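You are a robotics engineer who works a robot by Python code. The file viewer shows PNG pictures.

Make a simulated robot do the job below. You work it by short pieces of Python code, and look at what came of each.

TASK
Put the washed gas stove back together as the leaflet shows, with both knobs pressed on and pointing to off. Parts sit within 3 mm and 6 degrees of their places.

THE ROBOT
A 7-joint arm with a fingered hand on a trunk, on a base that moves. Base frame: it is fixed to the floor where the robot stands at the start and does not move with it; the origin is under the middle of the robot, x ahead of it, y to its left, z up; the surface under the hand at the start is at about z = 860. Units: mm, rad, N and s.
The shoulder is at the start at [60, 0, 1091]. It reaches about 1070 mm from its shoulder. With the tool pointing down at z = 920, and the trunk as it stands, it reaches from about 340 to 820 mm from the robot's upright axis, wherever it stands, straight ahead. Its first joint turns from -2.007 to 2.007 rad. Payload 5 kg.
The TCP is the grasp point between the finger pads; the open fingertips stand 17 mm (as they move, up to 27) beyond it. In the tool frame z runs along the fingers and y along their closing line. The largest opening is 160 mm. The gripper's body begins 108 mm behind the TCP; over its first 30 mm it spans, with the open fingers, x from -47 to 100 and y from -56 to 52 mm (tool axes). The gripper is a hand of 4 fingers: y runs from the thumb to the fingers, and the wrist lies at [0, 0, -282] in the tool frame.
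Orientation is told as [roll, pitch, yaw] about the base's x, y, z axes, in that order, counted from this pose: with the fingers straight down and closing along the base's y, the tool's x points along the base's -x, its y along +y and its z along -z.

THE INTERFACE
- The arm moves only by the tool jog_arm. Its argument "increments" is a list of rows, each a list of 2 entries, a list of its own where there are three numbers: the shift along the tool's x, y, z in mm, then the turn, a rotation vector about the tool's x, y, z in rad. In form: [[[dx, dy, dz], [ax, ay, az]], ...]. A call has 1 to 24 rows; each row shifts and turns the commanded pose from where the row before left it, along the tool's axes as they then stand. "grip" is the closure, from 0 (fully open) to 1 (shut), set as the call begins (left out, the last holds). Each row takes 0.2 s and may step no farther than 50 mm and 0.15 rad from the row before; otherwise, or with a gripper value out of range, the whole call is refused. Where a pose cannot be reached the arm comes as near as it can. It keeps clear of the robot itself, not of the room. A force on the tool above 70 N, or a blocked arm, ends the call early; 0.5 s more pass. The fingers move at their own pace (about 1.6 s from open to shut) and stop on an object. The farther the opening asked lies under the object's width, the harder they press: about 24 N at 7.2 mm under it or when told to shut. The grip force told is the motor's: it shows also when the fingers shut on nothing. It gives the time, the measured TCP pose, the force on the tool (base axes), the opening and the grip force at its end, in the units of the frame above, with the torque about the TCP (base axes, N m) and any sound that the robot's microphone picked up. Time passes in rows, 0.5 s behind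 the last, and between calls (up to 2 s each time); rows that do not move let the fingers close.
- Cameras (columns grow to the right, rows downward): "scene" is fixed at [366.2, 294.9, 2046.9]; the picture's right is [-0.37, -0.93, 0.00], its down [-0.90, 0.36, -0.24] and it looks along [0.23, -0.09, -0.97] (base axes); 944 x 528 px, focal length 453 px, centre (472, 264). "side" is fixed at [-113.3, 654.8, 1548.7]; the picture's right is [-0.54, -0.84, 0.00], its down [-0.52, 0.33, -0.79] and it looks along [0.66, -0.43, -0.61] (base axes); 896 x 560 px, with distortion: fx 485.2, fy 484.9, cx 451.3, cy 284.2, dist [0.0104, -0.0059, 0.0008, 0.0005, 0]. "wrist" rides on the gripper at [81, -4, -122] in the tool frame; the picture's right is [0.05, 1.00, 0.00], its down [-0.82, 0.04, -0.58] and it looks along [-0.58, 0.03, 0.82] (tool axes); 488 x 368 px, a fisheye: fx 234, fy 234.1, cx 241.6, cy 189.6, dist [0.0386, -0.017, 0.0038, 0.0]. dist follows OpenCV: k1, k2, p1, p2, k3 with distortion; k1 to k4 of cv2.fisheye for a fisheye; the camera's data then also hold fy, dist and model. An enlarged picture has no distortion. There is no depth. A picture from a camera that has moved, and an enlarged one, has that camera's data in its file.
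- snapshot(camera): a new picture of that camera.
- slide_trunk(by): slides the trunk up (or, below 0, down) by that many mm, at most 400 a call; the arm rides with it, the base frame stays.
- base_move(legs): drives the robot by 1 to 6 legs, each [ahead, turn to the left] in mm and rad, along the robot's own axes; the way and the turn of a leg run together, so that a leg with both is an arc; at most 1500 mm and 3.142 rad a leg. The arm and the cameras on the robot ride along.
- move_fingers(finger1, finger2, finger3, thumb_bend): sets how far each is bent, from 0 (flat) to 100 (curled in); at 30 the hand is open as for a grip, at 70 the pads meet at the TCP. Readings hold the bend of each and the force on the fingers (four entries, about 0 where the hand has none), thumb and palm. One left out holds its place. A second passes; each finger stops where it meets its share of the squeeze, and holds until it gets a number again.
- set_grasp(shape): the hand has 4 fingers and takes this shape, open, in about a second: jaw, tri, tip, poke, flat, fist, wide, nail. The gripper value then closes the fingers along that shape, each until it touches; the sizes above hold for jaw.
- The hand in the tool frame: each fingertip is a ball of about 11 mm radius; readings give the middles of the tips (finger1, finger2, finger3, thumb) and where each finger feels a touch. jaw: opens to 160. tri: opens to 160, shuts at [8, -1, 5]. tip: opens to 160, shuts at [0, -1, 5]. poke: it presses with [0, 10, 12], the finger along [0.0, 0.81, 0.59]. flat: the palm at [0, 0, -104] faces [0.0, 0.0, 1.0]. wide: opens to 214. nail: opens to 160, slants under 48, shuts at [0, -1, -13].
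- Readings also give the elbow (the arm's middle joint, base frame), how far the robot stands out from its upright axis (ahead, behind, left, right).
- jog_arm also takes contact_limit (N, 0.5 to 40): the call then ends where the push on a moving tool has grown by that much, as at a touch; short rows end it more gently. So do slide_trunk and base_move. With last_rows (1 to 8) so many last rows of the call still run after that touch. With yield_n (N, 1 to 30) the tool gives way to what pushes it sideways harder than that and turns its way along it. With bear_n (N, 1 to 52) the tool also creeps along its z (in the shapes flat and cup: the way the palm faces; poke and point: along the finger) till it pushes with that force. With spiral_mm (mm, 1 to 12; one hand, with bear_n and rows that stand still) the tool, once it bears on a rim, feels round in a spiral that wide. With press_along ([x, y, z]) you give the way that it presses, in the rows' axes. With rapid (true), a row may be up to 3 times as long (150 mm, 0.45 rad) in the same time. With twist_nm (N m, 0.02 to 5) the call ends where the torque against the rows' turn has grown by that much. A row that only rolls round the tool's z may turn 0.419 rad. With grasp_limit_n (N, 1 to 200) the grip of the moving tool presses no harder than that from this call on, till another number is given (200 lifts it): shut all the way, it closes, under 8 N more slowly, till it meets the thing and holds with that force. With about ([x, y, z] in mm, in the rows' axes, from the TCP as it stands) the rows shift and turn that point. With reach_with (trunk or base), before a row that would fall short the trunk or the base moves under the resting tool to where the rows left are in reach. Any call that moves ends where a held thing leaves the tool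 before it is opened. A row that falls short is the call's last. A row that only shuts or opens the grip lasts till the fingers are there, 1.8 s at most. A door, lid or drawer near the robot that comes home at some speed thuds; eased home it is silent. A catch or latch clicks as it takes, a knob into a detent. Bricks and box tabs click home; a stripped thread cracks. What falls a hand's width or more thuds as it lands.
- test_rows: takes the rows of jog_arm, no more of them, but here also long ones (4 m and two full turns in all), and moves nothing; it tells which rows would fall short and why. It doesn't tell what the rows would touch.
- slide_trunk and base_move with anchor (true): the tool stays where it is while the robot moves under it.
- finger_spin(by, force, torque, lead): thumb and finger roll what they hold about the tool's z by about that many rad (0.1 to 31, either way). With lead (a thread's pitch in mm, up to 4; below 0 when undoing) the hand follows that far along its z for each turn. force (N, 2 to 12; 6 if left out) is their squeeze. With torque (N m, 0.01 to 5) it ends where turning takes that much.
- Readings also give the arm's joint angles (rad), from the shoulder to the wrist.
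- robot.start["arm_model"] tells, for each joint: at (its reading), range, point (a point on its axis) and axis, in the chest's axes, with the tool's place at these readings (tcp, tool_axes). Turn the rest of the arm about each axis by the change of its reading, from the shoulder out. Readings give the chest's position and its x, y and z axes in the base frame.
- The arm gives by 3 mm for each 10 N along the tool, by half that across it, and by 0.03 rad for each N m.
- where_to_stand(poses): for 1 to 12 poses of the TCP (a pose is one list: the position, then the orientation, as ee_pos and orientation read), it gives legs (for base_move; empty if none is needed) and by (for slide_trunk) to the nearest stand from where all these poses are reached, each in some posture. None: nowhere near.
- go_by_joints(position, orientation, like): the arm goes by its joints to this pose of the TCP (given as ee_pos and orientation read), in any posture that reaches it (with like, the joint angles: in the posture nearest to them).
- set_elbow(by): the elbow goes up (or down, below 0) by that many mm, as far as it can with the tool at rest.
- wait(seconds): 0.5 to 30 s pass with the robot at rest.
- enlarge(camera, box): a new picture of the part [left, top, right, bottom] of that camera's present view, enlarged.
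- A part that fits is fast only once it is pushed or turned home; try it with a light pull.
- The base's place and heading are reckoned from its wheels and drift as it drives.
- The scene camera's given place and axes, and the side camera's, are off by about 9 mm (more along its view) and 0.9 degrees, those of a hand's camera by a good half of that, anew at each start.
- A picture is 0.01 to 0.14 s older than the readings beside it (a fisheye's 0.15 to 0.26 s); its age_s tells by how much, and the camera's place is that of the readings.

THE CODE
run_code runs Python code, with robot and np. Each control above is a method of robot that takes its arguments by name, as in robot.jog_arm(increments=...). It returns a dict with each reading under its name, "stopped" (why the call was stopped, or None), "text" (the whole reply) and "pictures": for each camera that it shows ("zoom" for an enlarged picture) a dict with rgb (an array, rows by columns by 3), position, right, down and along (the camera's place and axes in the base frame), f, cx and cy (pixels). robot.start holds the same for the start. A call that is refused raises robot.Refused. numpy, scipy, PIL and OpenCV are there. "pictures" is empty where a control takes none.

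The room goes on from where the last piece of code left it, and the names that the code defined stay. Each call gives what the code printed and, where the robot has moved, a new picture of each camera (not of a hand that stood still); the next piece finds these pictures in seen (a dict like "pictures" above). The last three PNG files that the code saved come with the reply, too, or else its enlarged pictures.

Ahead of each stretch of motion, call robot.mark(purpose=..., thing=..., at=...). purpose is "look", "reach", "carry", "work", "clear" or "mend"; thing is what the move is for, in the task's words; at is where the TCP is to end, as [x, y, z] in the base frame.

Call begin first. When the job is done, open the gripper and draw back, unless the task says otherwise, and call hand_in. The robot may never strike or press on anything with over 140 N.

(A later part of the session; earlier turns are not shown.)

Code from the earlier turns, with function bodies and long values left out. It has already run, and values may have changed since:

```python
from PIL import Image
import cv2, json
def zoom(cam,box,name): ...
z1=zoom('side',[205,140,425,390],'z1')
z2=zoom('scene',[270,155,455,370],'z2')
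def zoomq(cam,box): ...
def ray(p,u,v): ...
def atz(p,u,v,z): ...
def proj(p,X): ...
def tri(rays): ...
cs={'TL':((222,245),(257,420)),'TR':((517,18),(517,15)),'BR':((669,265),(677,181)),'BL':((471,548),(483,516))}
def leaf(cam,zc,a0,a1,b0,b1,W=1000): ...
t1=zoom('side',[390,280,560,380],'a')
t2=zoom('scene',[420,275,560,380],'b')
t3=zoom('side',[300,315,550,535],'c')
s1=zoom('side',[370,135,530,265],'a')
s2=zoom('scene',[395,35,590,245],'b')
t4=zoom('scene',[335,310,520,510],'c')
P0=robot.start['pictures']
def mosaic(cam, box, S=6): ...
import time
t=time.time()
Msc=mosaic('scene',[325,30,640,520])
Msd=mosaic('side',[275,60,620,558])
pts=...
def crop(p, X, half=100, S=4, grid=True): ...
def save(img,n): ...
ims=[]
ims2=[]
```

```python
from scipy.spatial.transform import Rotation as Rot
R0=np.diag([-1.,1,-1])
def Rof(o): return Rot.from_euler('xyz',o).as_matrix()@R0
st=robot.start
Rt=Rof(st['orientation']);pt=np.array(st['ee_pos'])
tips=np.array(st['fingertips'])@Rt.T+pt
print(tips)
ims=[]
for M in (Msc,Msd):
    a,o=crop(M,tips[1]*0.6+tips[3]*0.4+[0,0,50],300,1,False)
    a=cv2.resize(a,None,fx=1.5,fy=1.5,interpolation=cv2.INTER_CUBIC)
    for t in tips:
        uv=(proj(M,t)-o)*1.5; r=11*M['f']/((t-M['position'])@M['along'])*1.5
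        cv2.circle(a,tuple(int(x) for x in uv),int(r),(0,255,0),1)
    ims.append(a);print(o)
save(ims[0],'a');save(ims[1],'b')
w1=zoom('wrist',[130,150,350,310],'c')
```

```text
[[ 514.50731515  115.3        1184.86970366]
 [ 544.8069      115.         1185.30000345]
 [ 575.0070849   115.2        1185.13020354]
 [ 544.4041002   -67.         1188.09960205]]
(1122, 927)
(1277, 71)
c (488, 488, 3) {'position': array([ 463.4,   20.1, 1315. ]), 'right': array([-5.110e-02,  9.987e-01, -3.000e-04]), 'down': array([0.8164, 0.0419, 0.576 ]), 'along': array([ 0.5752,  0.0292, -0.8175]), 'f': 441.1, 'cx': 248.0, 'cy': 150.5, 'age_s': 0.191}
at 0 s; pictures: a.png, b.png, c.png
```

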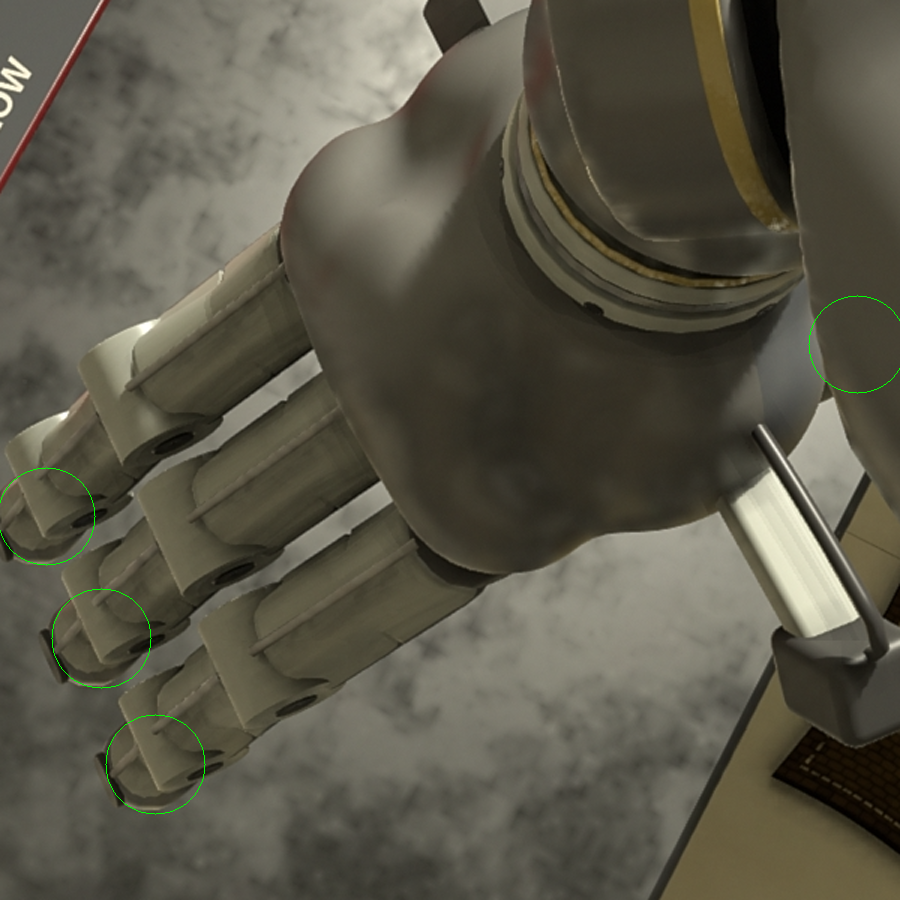

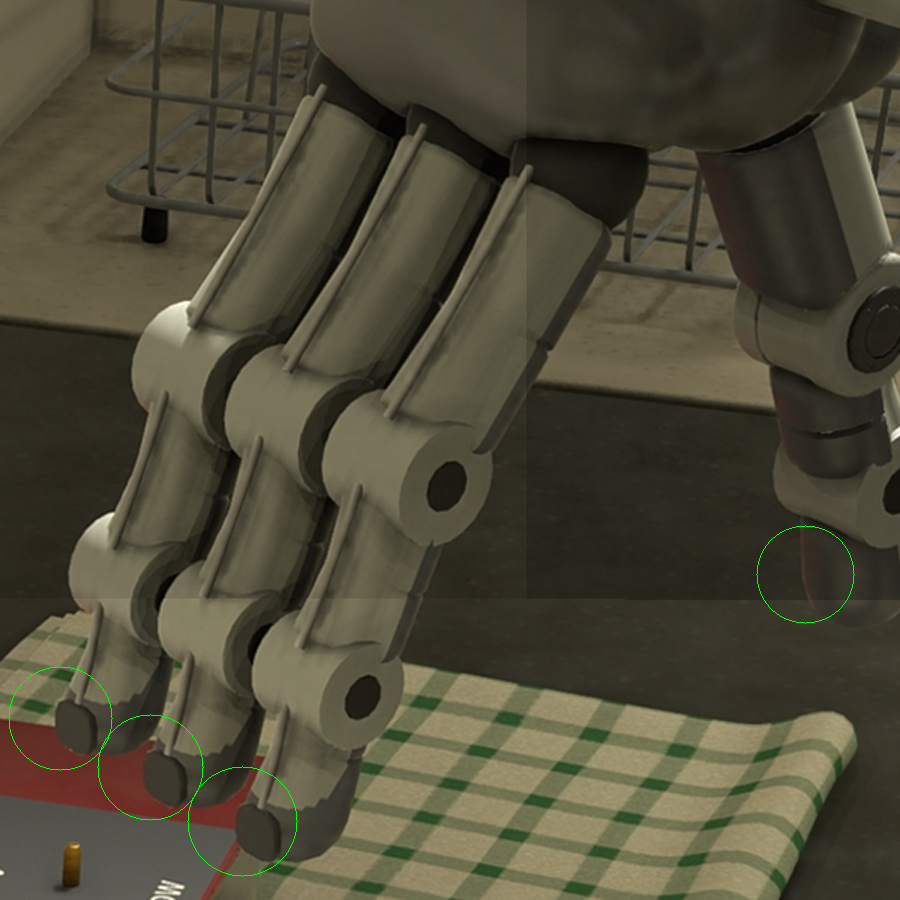

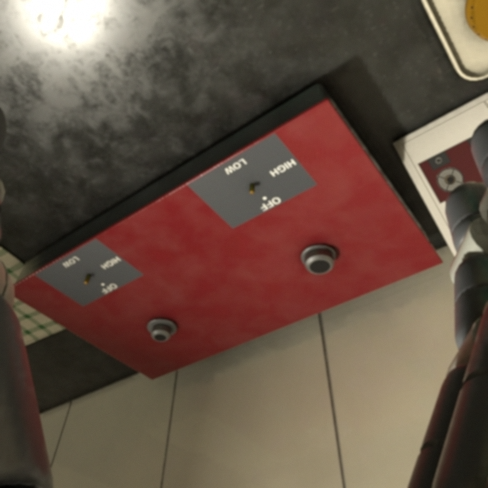

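```python
from scipy.optimize import least_squares
from scipy.ndimage import map_coordinates, gaussian_filter
def rays(p,uv):
    uv=np.atleast_2d(np.asarray(uv,float))
    if p.get('model') in('fisheye','radial'):
        return np.array(p['position'],float),np.array([ray(p,*x)[1] for x in uv])
    d=np.array(p['along'])+np.outer((uv[:,0]-p['cx'])/p['f'],p['right'])+np.outer((uv[:,1]-p['cy'])/p['f'],p['down'])
    return np.array(p['position'],float),d/np.linalg.norm(d,axis=1)[:,None]
def onz(p,uv,z):
    o,d=rays(p,uv); return o+d*((z-o[2])/d[:,2])[:,None]
def circ(c,r,a): return np.stack([c[0]+r*np.cos(a),c[1]+r*np.sin(a),np.full_like(a,c[2])],1)
# convention: uv are edge-based coords (pixel index + 0.5)
def sample(img,uv):
    return np.stack([map_coordinates(img[...,k],[uv[...,1]-.5,uv[...,0]-.5],order=1,mode='nearest') for k in range(img.shape[2])],-1)
def fimg(p):
    if 'fl' not in p: p['fl']=cv2.GaussianBlur(p['rgb'].astype(np.float32),(0,0),0.8)
    return p['fl']
def fitcircle(p,c,r,pol=0,w=6,arc=(0,360),n=90,it=3,fixr=False,minm=2.0):
    c=np.array(c,float); img=fimg(p)
    a=np.radians(np.linspace(arc[0],arc[1],n,endpoint=False))
    for k in range(it):
        uv=proj(p,circ(c,r,a)); tg=proj(p,circ(c,r,a+1e-3))-uv; nr=np.stack([tg[:,1],-tg[:,0]],1); nr/=np.linalg.norm(nr,axis=1)[:,None]
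        out=proj(p,circ(c,r*1.01,a))-uv; nr*=np.sign((nr*out).sum(1))[:,None]
        ww=w if k==0 else max(2.5,w/2)
        s=np.arange(-ww,ww+.01,.25)
        v=sample(img,uv[:,None]+s[None,:,None]*nr[:,None])
        g=np.gradient(gaussian_filter(v,(0,2,0)),axis=1)*4
        m=np.linalg.norm(g,axis=2)/1.732 if pol==0 else pol*g.mean(2)
        i=m.argmax(1); mm=m.max(1)
        ok=(i>0)&(i<len(s)-1)&(mm>minm)&(uv[:,0]>3)&(uv[:,1]>3)&(uv[:,0]<img.shape[1]-3)&(uv[:,1]<img.shape[0]-3)
        e=(uv+s[i][:,None]*nr)[ok]
        X=onz(p,e,c[2])
        sc=np.linalg.norm(c-p['position'])/p['f']
        f=lambda q:np.hypot(X[:,0]-q[0],X[:,1]-q[1])-(r if fixr else q[2])
        res=least_squares(f,[c[0],c[1],r],loss='cauchy',f_scale=sc*0.7)
        c[:2]=res.x[:2]; r=r if fixr else res.x[2]
        inl=np.abs(f(res.x))<sc*1.5
    return dict(c=c,r=r,e=e[inl],n=int(inl.sum()),rms=float(np.sqrt(np.mean(f(res.x)[inl]**2))),uv=proj(p,c))
def show(p,X,half,S,circles=(),pts=(),grid=True):
    img,o=crop(p,X,half,S,grid)
    for c,r in circles:
        uv=(proj(p,circ(np.array(c,float),r,np.linspace(0,2*np.pi,60)))-o)*S-.5
        for q in uv: cv2.circle(img,(int(round(q[0])),int(round(q[1]))),1,(0,255,0),-1)
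    for q in pts:
        q=np.array(q,float)
        q=((proj(p,q) if len(q)==3 else q)-o)*S-.5
        cv2.drawMarker(img,(int(round(q[0])),int(round(q[1]))),(255,0,255),cv2.MARKER_CROSS,7,1)
    return img
def conv(pa,uv,pb):
    o,d=rays(pa,uv); return proj(pb,o+d*1000)[0]
# name: (side pic, uv),(scene pic, uv), z guess, radius, polarity side, polarity scene
C={'postL':((Msd,(840.8,822.5)),(Msc,(776,796.5)),950,12.5,1,1),
'postR':((Msd,(1047.3,582.5)),(Msc,(1062,330.8)),950,9,1,1),
'd1h':((t3,(633,214)),(t4,(616,233)),862,23,0,0),
'd2h':((t3,(562,421)),(t4,(533,390)),860,23,0,0),
'd1r':((t3,(635,210)),(t4,(616,235)),870,73,-1,1),
'd2r':((t3,(563,419)),(t4,(532,392)),868,73,-1,1),
'bB':((t1,(178,127)),(t2,(246,103)),890,17.5,0,0),
'bS':((t1,(415,183)),(t2,(414,196)),888,13.5,0,0)}
CF={};row=[[],[]]
for k,(a,b,z,r,pa,pb) in C.items():
    CF[k]=[]
    for j,((pp,uv),M,pol) in enumerate(zip((a,b),(Msd,Msc),(pa,pb))):
        c=atz(pp,*uv,z)
        F=fitcircle(M,c,r,pol,w=7); CF[k].append(F)
        print(k,j,F['c'].round(1),round(F['r'],2),F['n'],round(F['rms'],2))
        half=int(F['r']*M['f']/np.linalg.norm(c-M['position'])*1.3)+5
        row[j].append(cv2.resize(show(M,F['c'],half,max(1,int(300/half)),[(F['c'],F['r'])],grid=False),(350,350),interpolation=cv2.INTER_AREA))
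save(np.vstack([np.hstack(row[0][:4]),np.hstack(row[1][:4])]),'a')
save(np.vstack([np.hstack(row[0][4:]),np.hstack(row[1][4:])]),'b')
```

```text
postL 0 [894.1 118.5 950. ] 12.88 90 0.09
postL 1 [894.3 134.9 950. ] 12.71 90 0.05
postR 0 [1060.6  -94.9  950. ] 8.78 90 0.15
postR 1 [1063.9  -72.3  950. ] 8.75 90 0.06
d1h 0 [307.5 287.8 862. ] 22.9 89 0.12
d1h 1 [309.1 290.4 862. ] 22.59 78 0.1
d2h 0 [209.4 414.2 860. ] 23.01 84 0.08
d2h 1 [208.1 413.4 860. ] 22.34 72 0.21
d1r 0 [308.6 286.9 870. ] 72.89 78 0.16
d1r 1 [308.4 291.4 870. ] 72.3 54 0.33
d2r 0 [210.2 413.6 868. ] 73.0 83 0.14
d2r 1 [208.5 415.8 868. ] 73.5 43 0.3
bB 0 [580.7 277.6 890. ] 18.58 90 0.08
bB 1 [582.5 284.  890. ] 18.33 89 0.11
bS 0 [503.2 215.1 888. ] 14.6 90 0.05
bS 1 [506.3 221.3 888. ] 14.41 90 0.09
at 0 s; pictures: a.png, b.png
```

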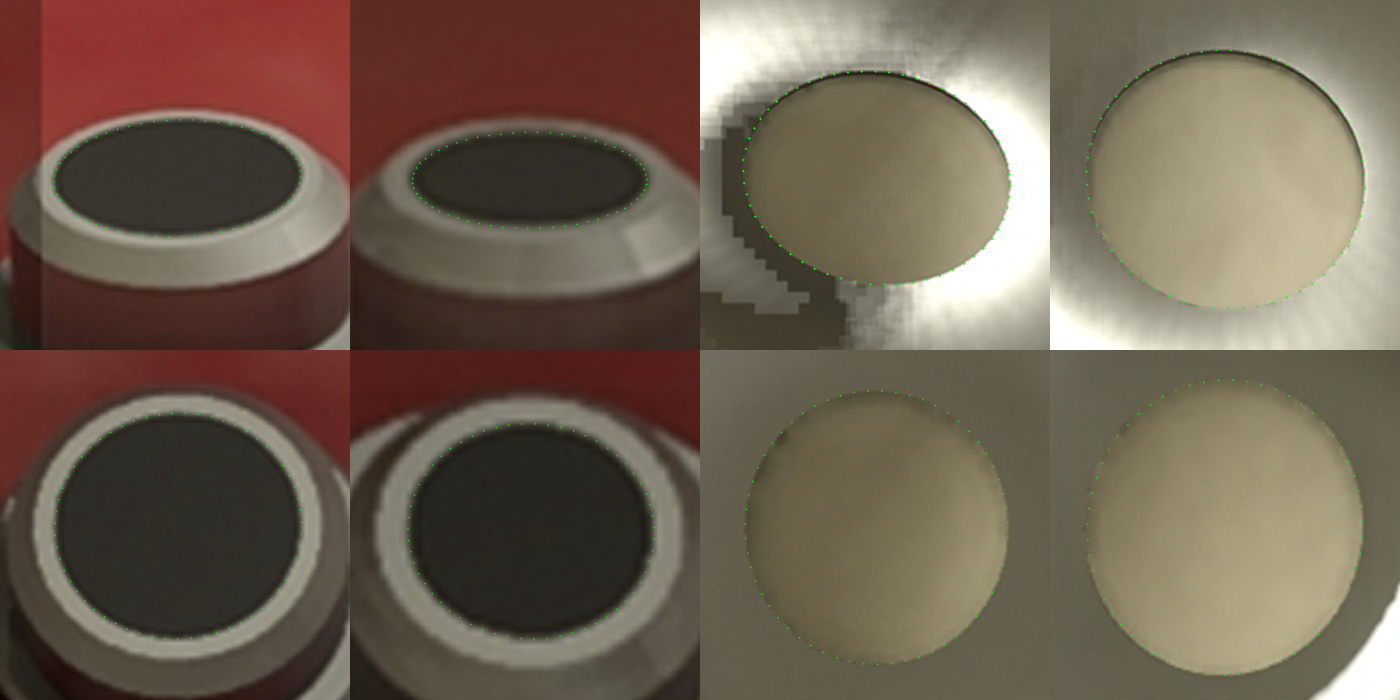

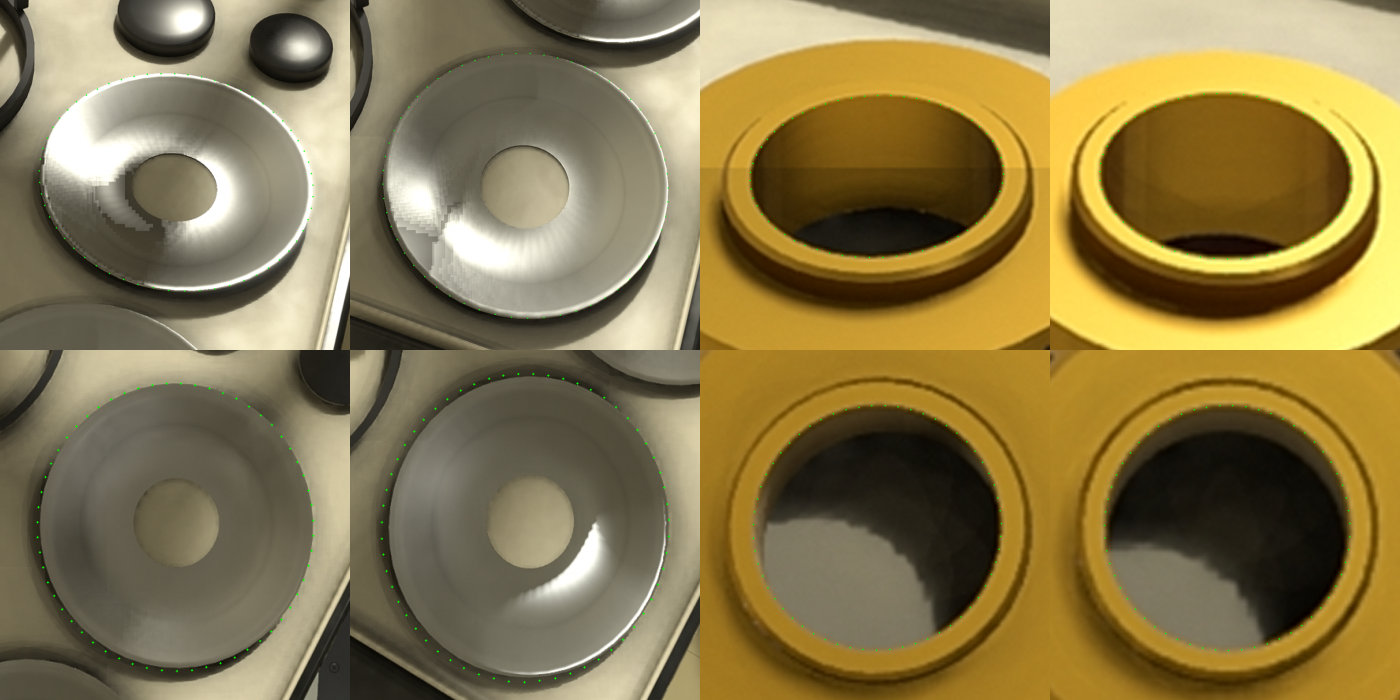

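```python
def wz(X,half=40,base=None):
    base=base or robot.snapshot(camera='wrist')['pictures']['wrist']
    u,v=proj(base,X)
    box=[int(max(0,u-half)),int(max(0,v-half)),int(min(488,u+half)),int(min(368,v+half))]
    return zoomq('wrist',box)
W0={}
for k,X in {'L':[830,80,940],'R':[1000,-120,940],'b':[545,250,885],'k':[410,170,880]}.items():
    W0[k]=wz(X,40,P0['wrist']); print(k,W0[k]['rgb'].shape,{a:b for a,b in W0[k].items() if a!='rgb'})
save(np.vstack([np.hstack([W0['L']['rgb'],W0['R']['rgb']]),np.hstack([W0['b']['rgb'],W0['k']['rgb']])]),'a')
```

```text
L (488, 488, 3) {'position': array([ 463.4,   20.1, 1315. ]), 'right': array([-5.110e-02,  9.987e-01, -3.000e-04]), 'down': array([0.8164, 0.0419, 0.576 ]), 'along': array([ 0.5752,  0.0292, -0.8175]), 'f': 1357.1, 'cx': 136.5, 'cy': 15.2, 'age_s': 0.191}
R (488, 488, 3) {'position': array([ 463.4,   20.1, 1315. ]), 'right': array([-5.110e-02,  9.987e-01, -3.000e-04]), 'down': array([0.8164, 0.0419, 0.576 ]), 'along': array([ 0.5752,  0.0292, -0.8175]), 'f': 1167.3, 'cx': 585.5, 'cy': -188.6, 'age_s': 0.191}
b (488, 488, 3) {'position': array([ 463.4,   20.1, 1315. ]), 'right': array([-5.110e-02,  9.987e-01, -3.000e-04]), 'down': array([0.8164, 0.0419, 0.576 ]), 'along': array([ 0.5752,  0.0292, -0.8175]), 'f': 927.1, 'cx': -308.0, 'cy': 671.1, 'age_s': 0.191}
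k (488, 488, 3) {'position': array([ 463.4,   20.1, 1315. ]), 'right': array([-5.110e-02,  9.987e-01, -3.000e-04]), 'down': array([0.8164, 0.0419, 0.576 ]), 'along': array([ 0.5752,  0.0292, -0.8175]), 'f': 847.7, 'cx': -179.0, 'cy': 988.2, 'age_s': 0.191}
at 0 s; pictures: a.png
```

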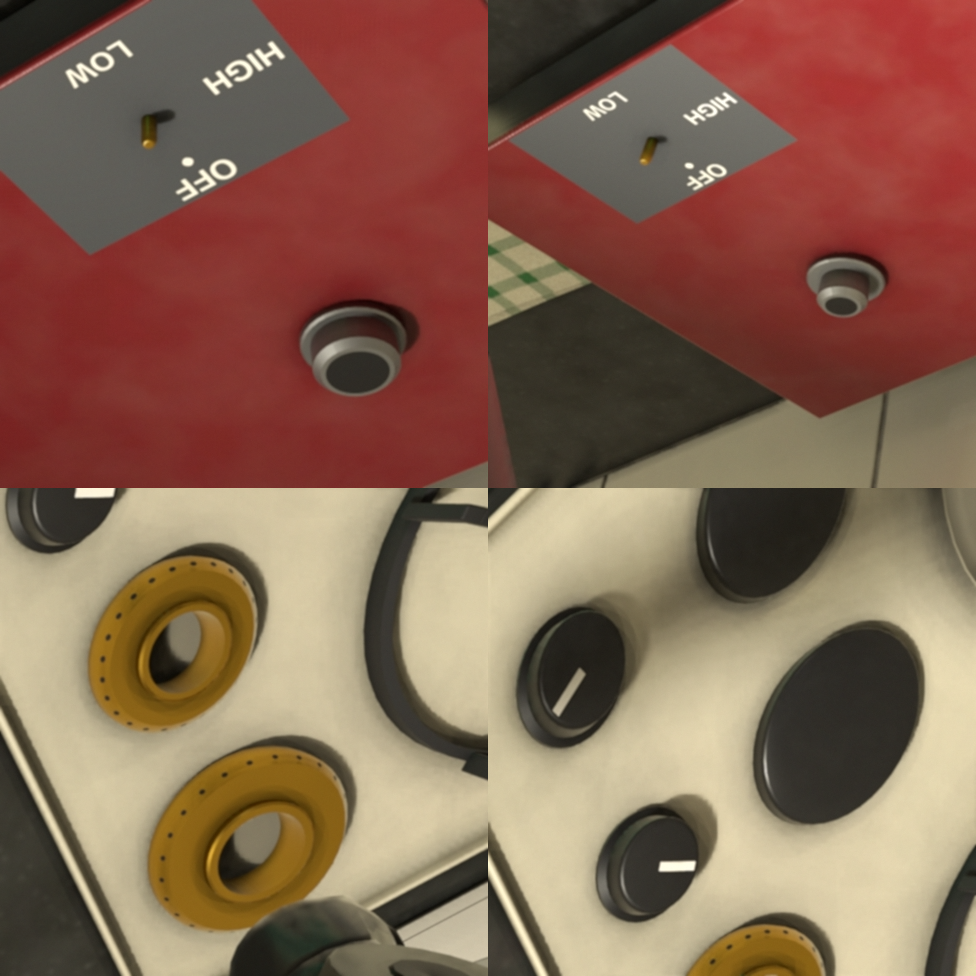

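```python
def blob(p,uv,rad,pol=1,it=2):
    uv=np.array(uv,float); g=p['rgb'].astype(float).mean(2)*pol
    from scipy.ndimage import label
    for _ in range(it):
        x0,y0=int(uv[0]-rad),int(uv[1]-rad); x0=max(x0,0);y0=max(y0,0)
        w=g[y0:int(uv[1]+rad)+1,x0:int(uv[0]+rad)+1]
        cy,cx=int(uv[1])-y0,int(uv[0])-x0
        r=max(2,int(rad/3)); sub=w[max(0,cy-r):cy+r+1,max(0,cx-r):cx+r+1]
        iy,ix=np.unravel_index(sub.argmax(),sub.shape); iy+=max(0,cy-r); ix+=max(0,cx-r)
        bg=np.median(w); hi=w[iy,ix]
        m=w>(bg+hi)/2; l,_n=label(m); m=l==l[iy,ix]
        ys,xs=np.nonzero(m); uv=np.array([xs.mean()+x0+.5,ys.mean()+y0+.5])
    return uv,np.stack([xs+x0+.5,ys+y0+.5],1)
def corner(p,uv,w=5):
    g=p['rgb'][...,1].astype(np.float32)
    q=cv2.cornerSubPix(g,np.float32([[uv]])-.5,(w,w),(-1,-1),(3,40,0.01))
    return q[0,0].astype(float)+.5
OBS=[] # name, cam, pic(no image), uv, sigma px
def camonly(p): return {k:v for k,v in p.items() if k not in('rgb','fl')}
def add(name,cam,p,uv,sig=1.0,ep=0):
    OBS.append(dict(n=name,cam=cam,p=camonly(p),uv=np.array(uv,float),s=sig,ep=ep))
tiles=[]
def addv(name,cam,p,uv,sig=1.0,ep=0):
    add(name,cam,p,uv,sig,ep)
    im=show(p,uv,20,4,pts=[uv],grid=False); cv2.putText(im,name+' '+cam[:2],(2,12),0,.4,(0,255,255),1); tiles.append(im)
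def sheet(n,cols=8):
    global tiles
    while len(tiles)%cols: tiles.append(np.zeros_like(tiles[0]))
    save(np.vstack([np.hstack(tiles[i:i+cols]) for i in range(0,len(tiles),cols)]),n); tiles=[]
for k in ['postL','postR','d1h','d2h','bB','bS']:
    addv(k,'side',Msd,CF[k][0]['uv'],.5);addv(k,'scene',Msc,CF[k][1]['uv'],.5)
addv('stemL','scene',Msc,(1062.5,947.8),.7);addv('stemL','side',Msd,(1159.5,889.5),.7)
addv('stemR','scene',Msc,(1338.5,471.2),.7);addv('stemR','side',Msd,(1326.5,634.5),.7)
for k,(a,b) in {'dotL':((486,330),(474,379)),'dotR':((611,146),(590,182))}.items():
    addv(k,'side',Msd,blob(Msd,conv(s1,a,Msd),9)[0],.4);addv(k,'scene',Msc,blob(Msc,conv(s2,b,Msc),9)[0],.4)
for k,(a,b) in {'pL1':((489,280),(486,327)),'pL2':((424,374),(434,418)),'pR1':((609,110),(600,134)),'pR2':((562,179),(552,216))}.items():
    addv(k,'side',Msd,corner(Msd,conv(s1,a,Msd),7),1);addv(k,'scene',Msc,corner(Msc,conv(s2,b,Msc),7),1)
KM={}
for k,(a,b) in {'m1':((600,210),(546,248)),'m2':((795,234),(684,297))}.items():
    u,px=blob(Msd,conv(t1,a,Msd),22);addv(k,'side',Msd,u,.7); KM[k,'side']=px
    u,px=blob(Msc,conv(t2,b,Msc),22);addv(k,'scene',Msc,u,.7); KM[k,'scene']=px
w=W0['L']
addv('dotL','wrist',w,blob(w,(188,161),8)[0],.5);addv('pL1','wrist',w,corner(w,(90,255)));addv('pL2','wrist',w,corner(w,(349,119)));addv('stemL','wrist',w,(149.5,144.5),1)
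addv('postL','wrist',w,fitcircle(w,atz(w,357,372,950),12.8,1)['uv'],.5)
w=W0['R']
addv('dotR','wrist',w,blob(w,(201,166),7)[0],.5);addv('pR1','wrist',w,corner(w,(149,223)));addv('pR2','wrist',w,corner(w,(309,140)));addv('stemR','wrist',w,(157,162),1)
addv('postR','wrist',w,fitcircle(w,atz(w,353,306,950),8.8,1,w=4)['uv'],.5)
w=W0['b']
addv('bB','wrist',w,fitcircle(w,atz(w,263,364,890),18.4,0,w=4)['uv'],1);addv('bS','wrist',w,fitcircle(w,atz(w,186,163,890),14.5,0,w=4)['uv'],1)
w=W0['k']
addv('m1','wrist',w,blob(w,(189,378),25)[0],.7);addv('m2','wrist',w,blob(w,(81,204),28)[0],.7)
sheet('a')
```

```text
at 0 s; pictures: a.png
```

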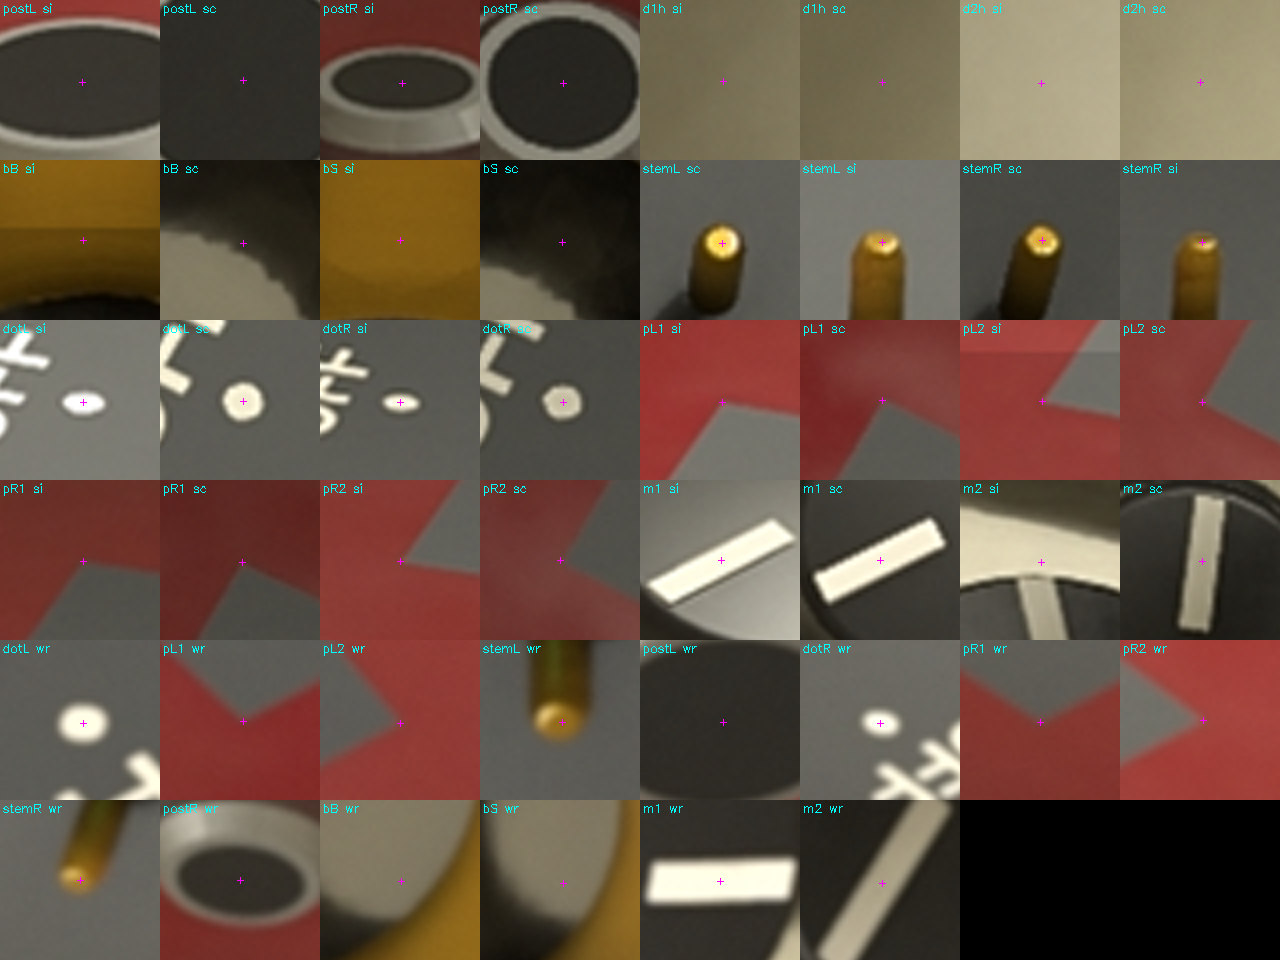

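```python
OBS[:]=[o for o in OBS if not(o['n']=='m2' and o['cam']=='side')]
for o in OBS:
    if o['cam']=='wrist':
        if o['n']=='stemL': o['uv']=np.array([148.3,144.3])
        if o['n']=='stemR': o['uv']=np.array([156,161.5])
addv('hA','side',Msd,blob(Msd,np.array([446,486])/1.5+[1277,71],24,-1)[0],.7)
addv('hA','scene',Msc,np.array([296,706.])/1.5+[1122,927],1)
for k in ['TL','TR','BR','BL']:
    for cam,zz,j in (('side',z1,0),('scene',z2,1)):
        uv=conv(zz,np.array(cs[k][j])+.5,P0[cam]); z=zoomq(cam,[int(uv[0])-30,int(uv[1])-30,int(uv[0])+30,int(uv[1])+30])
        addv('leaf'+k,cam,z,corner(z,conv(zz,np.array(cs[k][j])+.5,z),8),2)
sheet('a',5)
TOOLPTS={} # name -> (world pos, sigma)
add('f1','side',Msd,np.array([303,806])/1.5+[1277,71],5);add('f1','scene',Msc,np.array([160,760])/1.5+[1122,927],5);TOOLPTS['f1']=(tips[0],.5)
WC=np.array([81,-4,-122.])
def corr(p,cam,q):
    # q: 6 vector: shift and rotation in the camera's own axes
    A=np.stack([p['right'],p['down'],p['along']],1); U,_,Vt=np.linalg.svd(A);A=U@Vt
    B=A@Rot.from_rotvec(q[3:]).as_matrix()
    o=dict(p); o['position']=np.array(p['position'])+A@q[:3]; o['right'],o['down'],o['along']=B.T
    return o
CAL={'side':np.zeros(6),'scene':np.zeros(6),'wrist':np.zeros(6)}
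EP={} # epoch -> planar offset of the robot's reckoned frame (dx,dy,dth) about the robot
PT={}
LEVEL=[['dotL','dotR','pL1','pL2','pR1','pR2'],['postL','postR'],['stemL','stemR'],['d1h','d2h'],['m1','m2'],['bB','bS']]
def BA(verbose=True):
    names=sorted({o['n'] for o in OBS})
    for n in names:
        if n not in PT:
            ob=[o for o in OBS if o['n']==n]
            PT[n]=tri([ray(corr(o['p'],o['cam'],CAL[o['cam']]),*o['uv']) for o in ob])[0]
    cams=['side','scene','wrist']
    x0=np.concatenate([CAL[c] for c in cams]+[PT[n] for n in names])
    def res(x):
        q={c:x[6*i:6*i+6] for i,c in enumerate(cams)}; P={n:x[18+3*i:21+3*i] for i,n in enumerate(names)}
        r=[]
        for o in OBS: r+=list((proj(corr(o['p'],o['cam'],q[o['cam']]),P[o['n']])-o['uv'])/o['s'])
        for c in cams:
            k=.55 if c=='wrist' else 1
            r+=list(q[c][:3]/(np.array([4.5,4.5,8])*k))+list(q[c][3:]/(0.009*k))
        for g in LEVEL:
            for n in g[1:]: r.append((P[n][2]-P[g[0]][2])/(.15 if g[0]!='bB' else .5))
        for n,(X,s) in TOOLPTS.items(): r+=list((P[n]-X)/s)
        return np.array(r)
    s=least_squares(res,x0,loss='soft_l1',f_scale=2,x_scale='jac')
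    for i,c in enumerate(cams): CAL[c]=s.x[6*i:6*i+6]
    for i,n in enumerate(names): PT[n]=s.x[18+3*i:21+3*i]
    cov=np.linalg.pinv(s.jac.T@s.jac); sd=np.sqrt(np.diag(cov))
    if verbose:
        for i,c in enumerate(cams): print(c,CAL[c][:3].round(1),np.degrees(CAL[c][3:]).round(2),'sd',sd[6*i:6*i+3].round(1),np.degrees(sd[6*i+3:6*i+6]).round(2))
        for i,n in enumerate(names): print(n,PT[n].round(1),sd[18+3*i:21+3*i].round(1))
        r=res(s.x)
        for i,o in enumerate(OBS):
            if np.abs(r[2*i:2*i+2]).max()>2: print('  res',o['n'],o['cam'],r[2*i:2*i+2].round(1))
np.set_printoptions(suppress=True,linewidth=150)
BA()
```

```text
side [-0.7  0.7  0.8] [-0.2  -0.5  -0.88] sd [2.9 2.2 5.6] [0.09 0.17 0.2 ]
scene [ 1.8 -3.8 -7.6] [-0.23 -0.16  0.37] sd [2.7 2.8 5.7] [0.17 0.16 0.21]
wrist [ 4.8 -2.4  5.1] [-0.4  -0.33 -0.15] sd [1.8 1.5 2. ] [0.16 0.16 0.19]
bB [583.5 286.7 885.3] [2.2 1.9 3.1]
bS [505.7 223.8 885.3] [1.9 1.8 3.1]
d1h [307.3 294.6 863.2] [2.3 2.1 3.3]
d2h [206.7 419.2 863.1] [2.8 2.6 3.3]
dotL [804.4  58.7 926.5] [3.  2.2 2.9]
dotR [ 973.5 -151.   926.5] [4.2 3.3 2.9]
f1 [ 514.5  115.2 1184.9] [0.5 0.5 0.5]
hA [ 503.5   97.2 1249.7] [1.5 1.5 1.8]
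leafBL [494.9 538.4 863.7] [2.6 3.1 3.4]
leafBR [758.9 216.2 866.2] [3.  2.1 3.4]
leafTL [ 612.   634.3 1123.1] [2.6 3.5 2.4]
leafTR [ 878.5  310.7 1123.6] [3.3 2.3 2.5]
m1 [455.6 171.3 884.8] [1.9 1.7 3.1]
m2 [406.2 115.6 884.8] [1.9 1.8 3.1]
pL1 [855.8  23.5 926.5] [3.4 2.4 2.9]
pL2 [780.6 116.7 926.5] [2.9 2.  2.9]
pR1 [1024.9 -186.4  926.5] [4.6 3.6 2.9]
pR2 [950.  -93.2 926.5] [4.  3.  2.9]
postL [897.5 134.1 945.3] [3.5 2.2 2.9]
postR [1066.6  -75.8  945.3] [4.7 3.2 2.9]
stemL [784.7  42.8 940.1] [2.9 2.2 2.9]
stemR [ 953.8 -166.9  940.1] [4.1 3.3 2.9]
at 0 s; pictures: a.png
```

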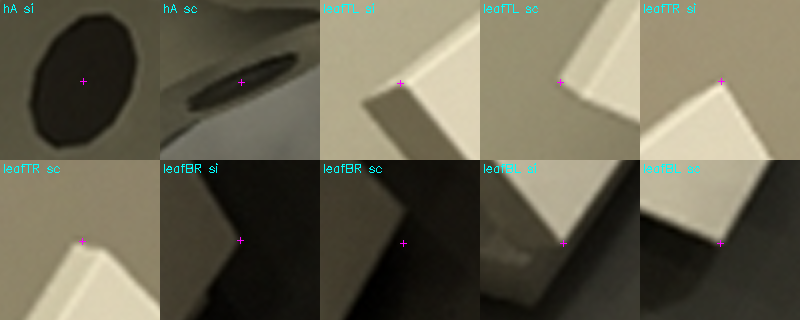

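```python
OBS[:]=[o for o in OBS if not o['n'].startswith('leaf')]
LEAF={k:PT[k].copy() for k in PT if k.startswith('leaf')}
BA(False)
def cal(p,cam): return corr(p,cam,CAL[cam])
_=fimg(Msd);_=fimg(Msc)
Csd=cal(Msd,'side');Csc=cal(Msc,'scene')
for k in PT: print(k,PT[k].round(1))
def rz(p,c,uv):
    # uv on the silhouette; gives (r,z) in the vertical plane through c that faces the camera
    o,d=rays(p,uv); n=np.array(c)-o; n[2]=0; n/=np.linalg.norm(n)
    t=((np.array(c)-o)@n)/(d@n); X=o+d*t[:,None]; s=np.array([n[1],-n[0],0])
    return (X-c)@s,X[:,2]
def ortho(p,c,half,z,S=4):
    # top-down resample on plane z; x up, y left
    n=int(2*half*S); a=(np.arange(n)+.5)/S-half
    Y,X=np.meshgrid(-a,-a)
    uv=proj(p,np.stack([c[0]+X,c[1]+Y,np.full_like(X,z)],-1))
    return cv2.remap(p['rgb'],(uv[...,0]-.5).astype(np.float32),(uv[...,1]-.5).astype(np.float32),cv2.INTER_CUBIC)
def vcrop(p,c,half_mm,N=700):
    # virtual camera looking straight at c, upright; returns camera dict
    o=np.array(p['position']); al=np.array(c)-o; D=np.linalg.norm(al); al/=D
    rt=np.cross(al,[0,0,1]); rt/=np.linalg.norm(rt); dn=np.cross(al,rt)
    f=N/2/half_mm*D
    v=dict(position=o,right=rt,down=dn,along=al,f=f,cx=N/2,cy=N/2)
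    U,V=np.meshgrid(np.arange(N)+.5,np.arange(N)+.5)
    X=o+1000*(al+((U-N/2)/f)[...,None]*rt+((V-N/2)/f)[...,None]*dn)
    uv=proj(p,X)
    v['rgb']=cv2.remap(p['rgb'],(uv[...,0]-.5).astype(np.float32),(uv[...,1]-.5).astype(np.float32),cv2.INTER_CUBIC)
    return v
def over(v,circles=(),pts=(),col=(0,255,0),n=72):
    img=v['rgb'].copy()
    for c,r in circles:
        for q in proj(v,circ(np.array(c,float),r,np.linspace(0,2*np.pi,n))): cv2.circle(img,(int(q[0]),int(q[1])),1,col,-1)
    for q in pts:
        q=proj(v,q); cv2.drawMarker(img,(int(q[0]),int(q[1])),(255,0,255),cv2.MARKER_CROSS,9,1)
    return img
for k in ['d1h','d2h']:
    for z in [868,870,872,874,876]:
        a=fitcircle(Csd,[*PT[k][:2],z],72.5,-1,w=8); b=fitcircle(Csc,[*PT[k][:2],z],72,0,w=4)
        print(k,z,a['c'].round(1),round(a['r'],1),b['c'].round(1),round(b['r'],1))
va=vcrop(Csd,PT['d1h'],90,900); save(va['rgb'],'a')
vb=vcrop(Csd,[463,380,875],100,900); save(vb['rgb'],'b')
vc=vcrop(Csd,[347,522,875],100,900); save(vc['rgb'],'c')
```

```text
bB [583.9 286.2 885.6]
bS [506.1 223.4 885.7]
d1h [307.7 294.3 863.7]
d2h [207.2 418.8 863.7]
dotL [805.   58.2 926.8]
dotR [ 974.6 -152.   926.9]
f1 [ 514.5  115.2 1184.9]
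hA [ 503.6   97.1 1249.6]
leafBL [494.9 538.4 863.7]
leafBR [758.9 216.2 866.2]
leafTL [ 612.   634.3 1123.1]
leafTR [ 878.5  310.7 1123.6]
m1 [456.  170.9 885.1]
m2 [406.5 115.2 885.1]
pL1 [856.5  22.9 926.9]
pL2 [781.2 116.2 926.8]
pR1 [1026.1 -187.4  926.8]
pR2 [951.  -94.  926.8]
postL [898.1 133.5 945.7]
postR [1067.7  -76.7  945.7]
stemL [785.3  42.2 940.4]
stemR [ 954.8 -167.8  940.4]
d1h 868 [311.1 291.3 868. ] 72.7 [307.4 294.5 868. ] 72.2
d1h 870 [309.8 292.3 870. ] 72.4 [307.5 294.5 870. ] 72.1
d1h 872 [308.6 293.4 872. ] 72.2 [307.6 294.5 872. ] 72.0
d1h 874 [307.3 294.5 874. ] 72.0 [307.7 294.5 874. ] 71.8
d1h 876 [306.1 295.5 876. ] 71.8 [307.8 294.5 876. ] 71.7
d2h 868 [209.9 416.8 868. ] 72.6 [207.2 419.6 868. ] 71.9
d2h 870 [208.9 417.5 870. ] 72.4 [207.4 419.4 870. ] 71.8
d2h 872 [208.  418.2 872. ] 72.1 [207.7 419.2 872. ] 71.7
d2h 874 [207.  418.9 874. ] 71.9 [208. 419. 874.] 71.5
d2h 876 [206.1 419.6 876. ] 71.7 [208.2 418.8 876. ] 71.4
at 0 s; pictures: a.png, b.png, c.png
```

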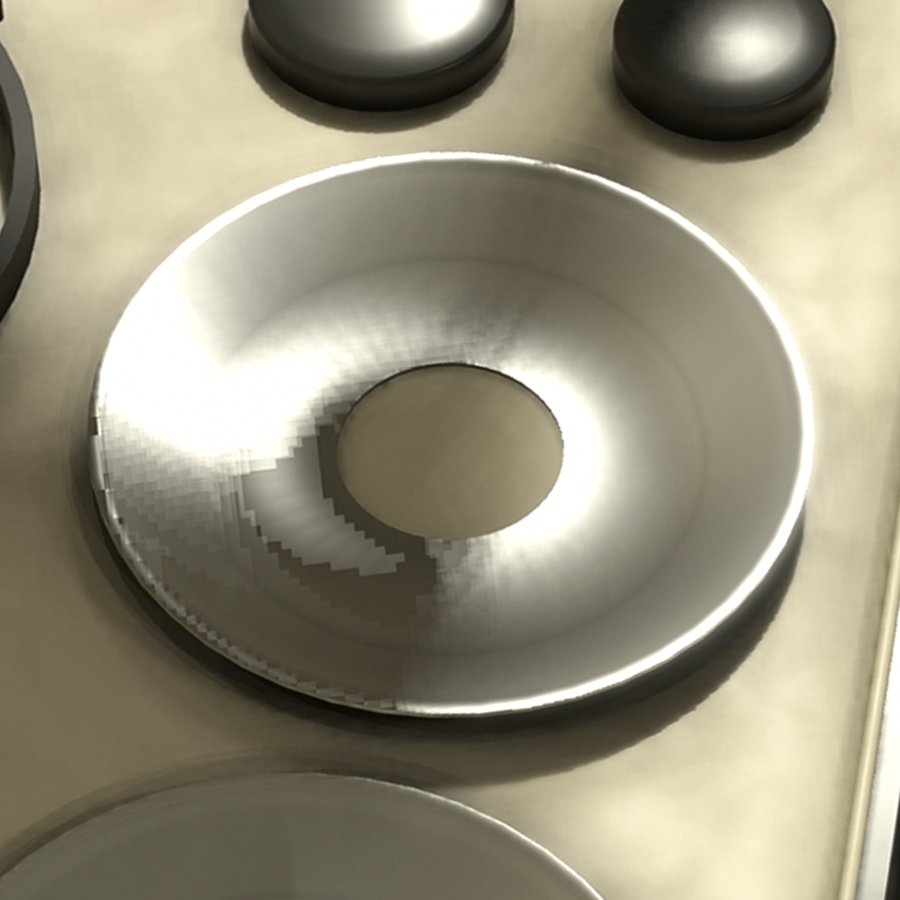

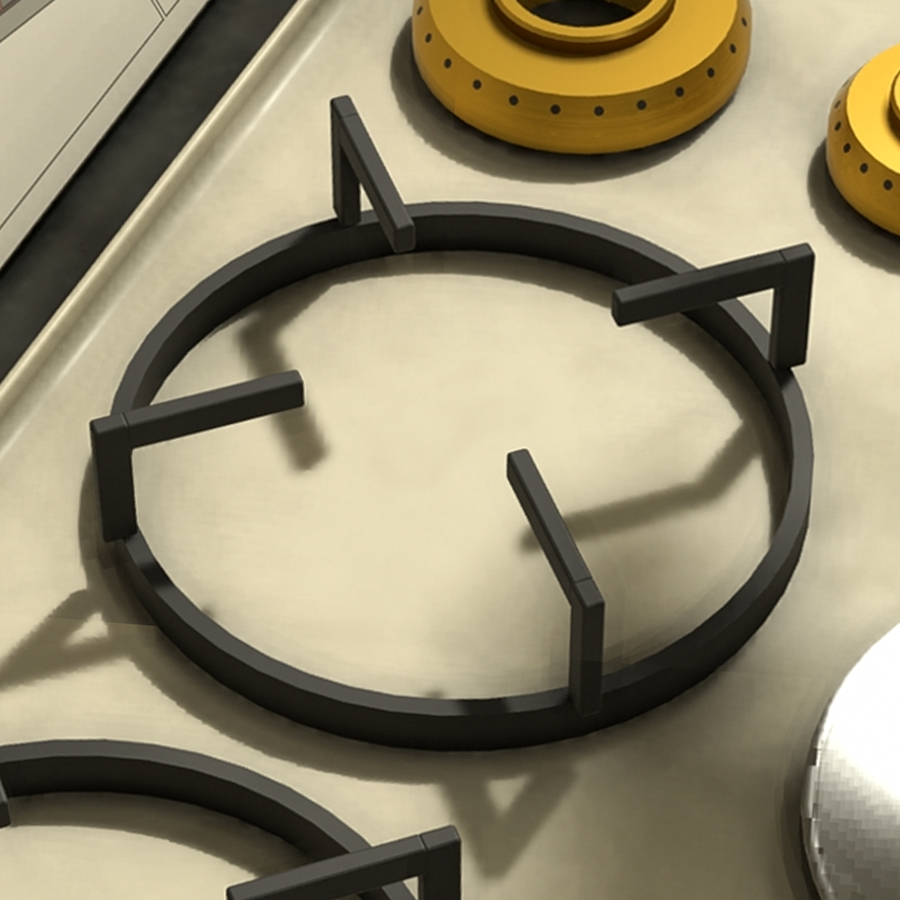

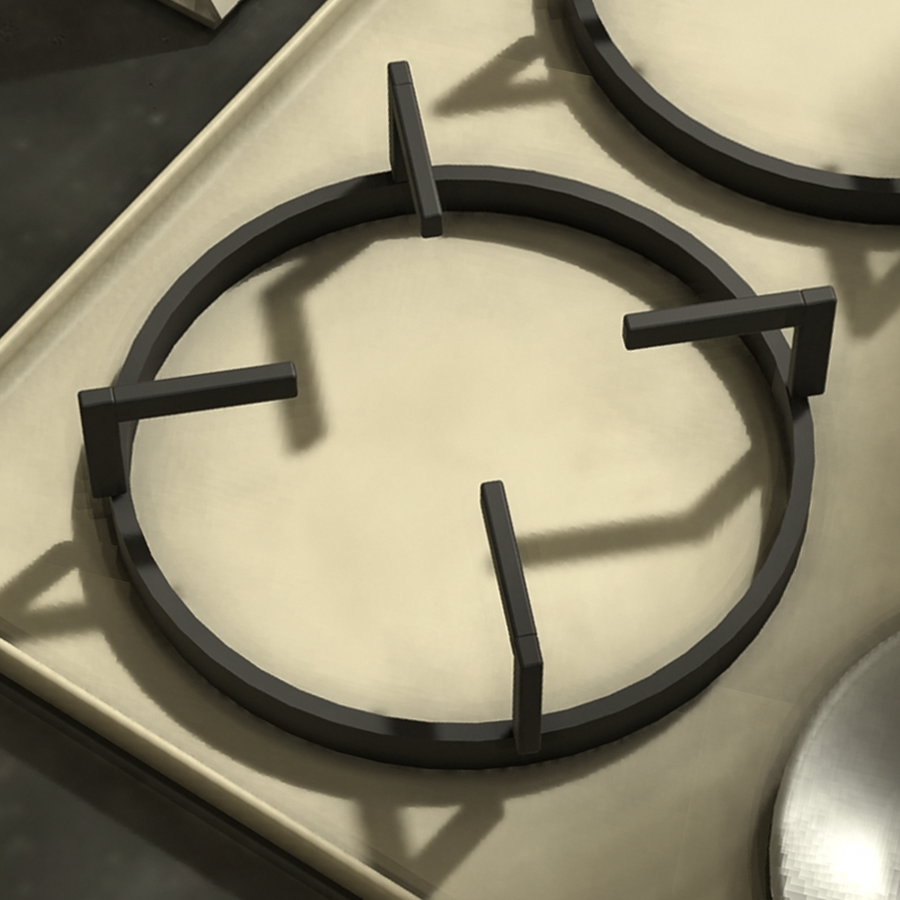

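```python
ob=ortho(Csc,[463,380],95,900,4.5); oc=ortho(Csc,[347,522],95,900,4.5)
save(np.hstack([ob,oc]),'a')
vB=vcrop(Csd,[*PT['bB'][:2],875],50,500);vS=vcrop(Csd,[*PT['bS'][:2],875],50,500)
vcB=vcrop(Csd,[411,227,870],50,500);vcS=vcrop(Csd,[352,180,870],50,500);vk1=vcrop(Csd,[456,164,875],50,500);vk2=vcrop(Csd,[400,118,875],50,500)
save(np.vstack([np.hstack([vB['rgb'],vS['rgb'],vk1['rgb']]),np.hstack([vcB['rgb'],vcS['rgb'],vk2['rgb']])]),'b')
vL=vcrop(Csd,PT['postL']-[0,0,10],35,700);vR=vcrop(Csd,PT['postR']-[0,0,10],35,700)
save(np.hstack([vL['rgb'],vR['rgb']]),'c')
```

```text
at 0 s; pictures: a.png, b.png, c.png
```

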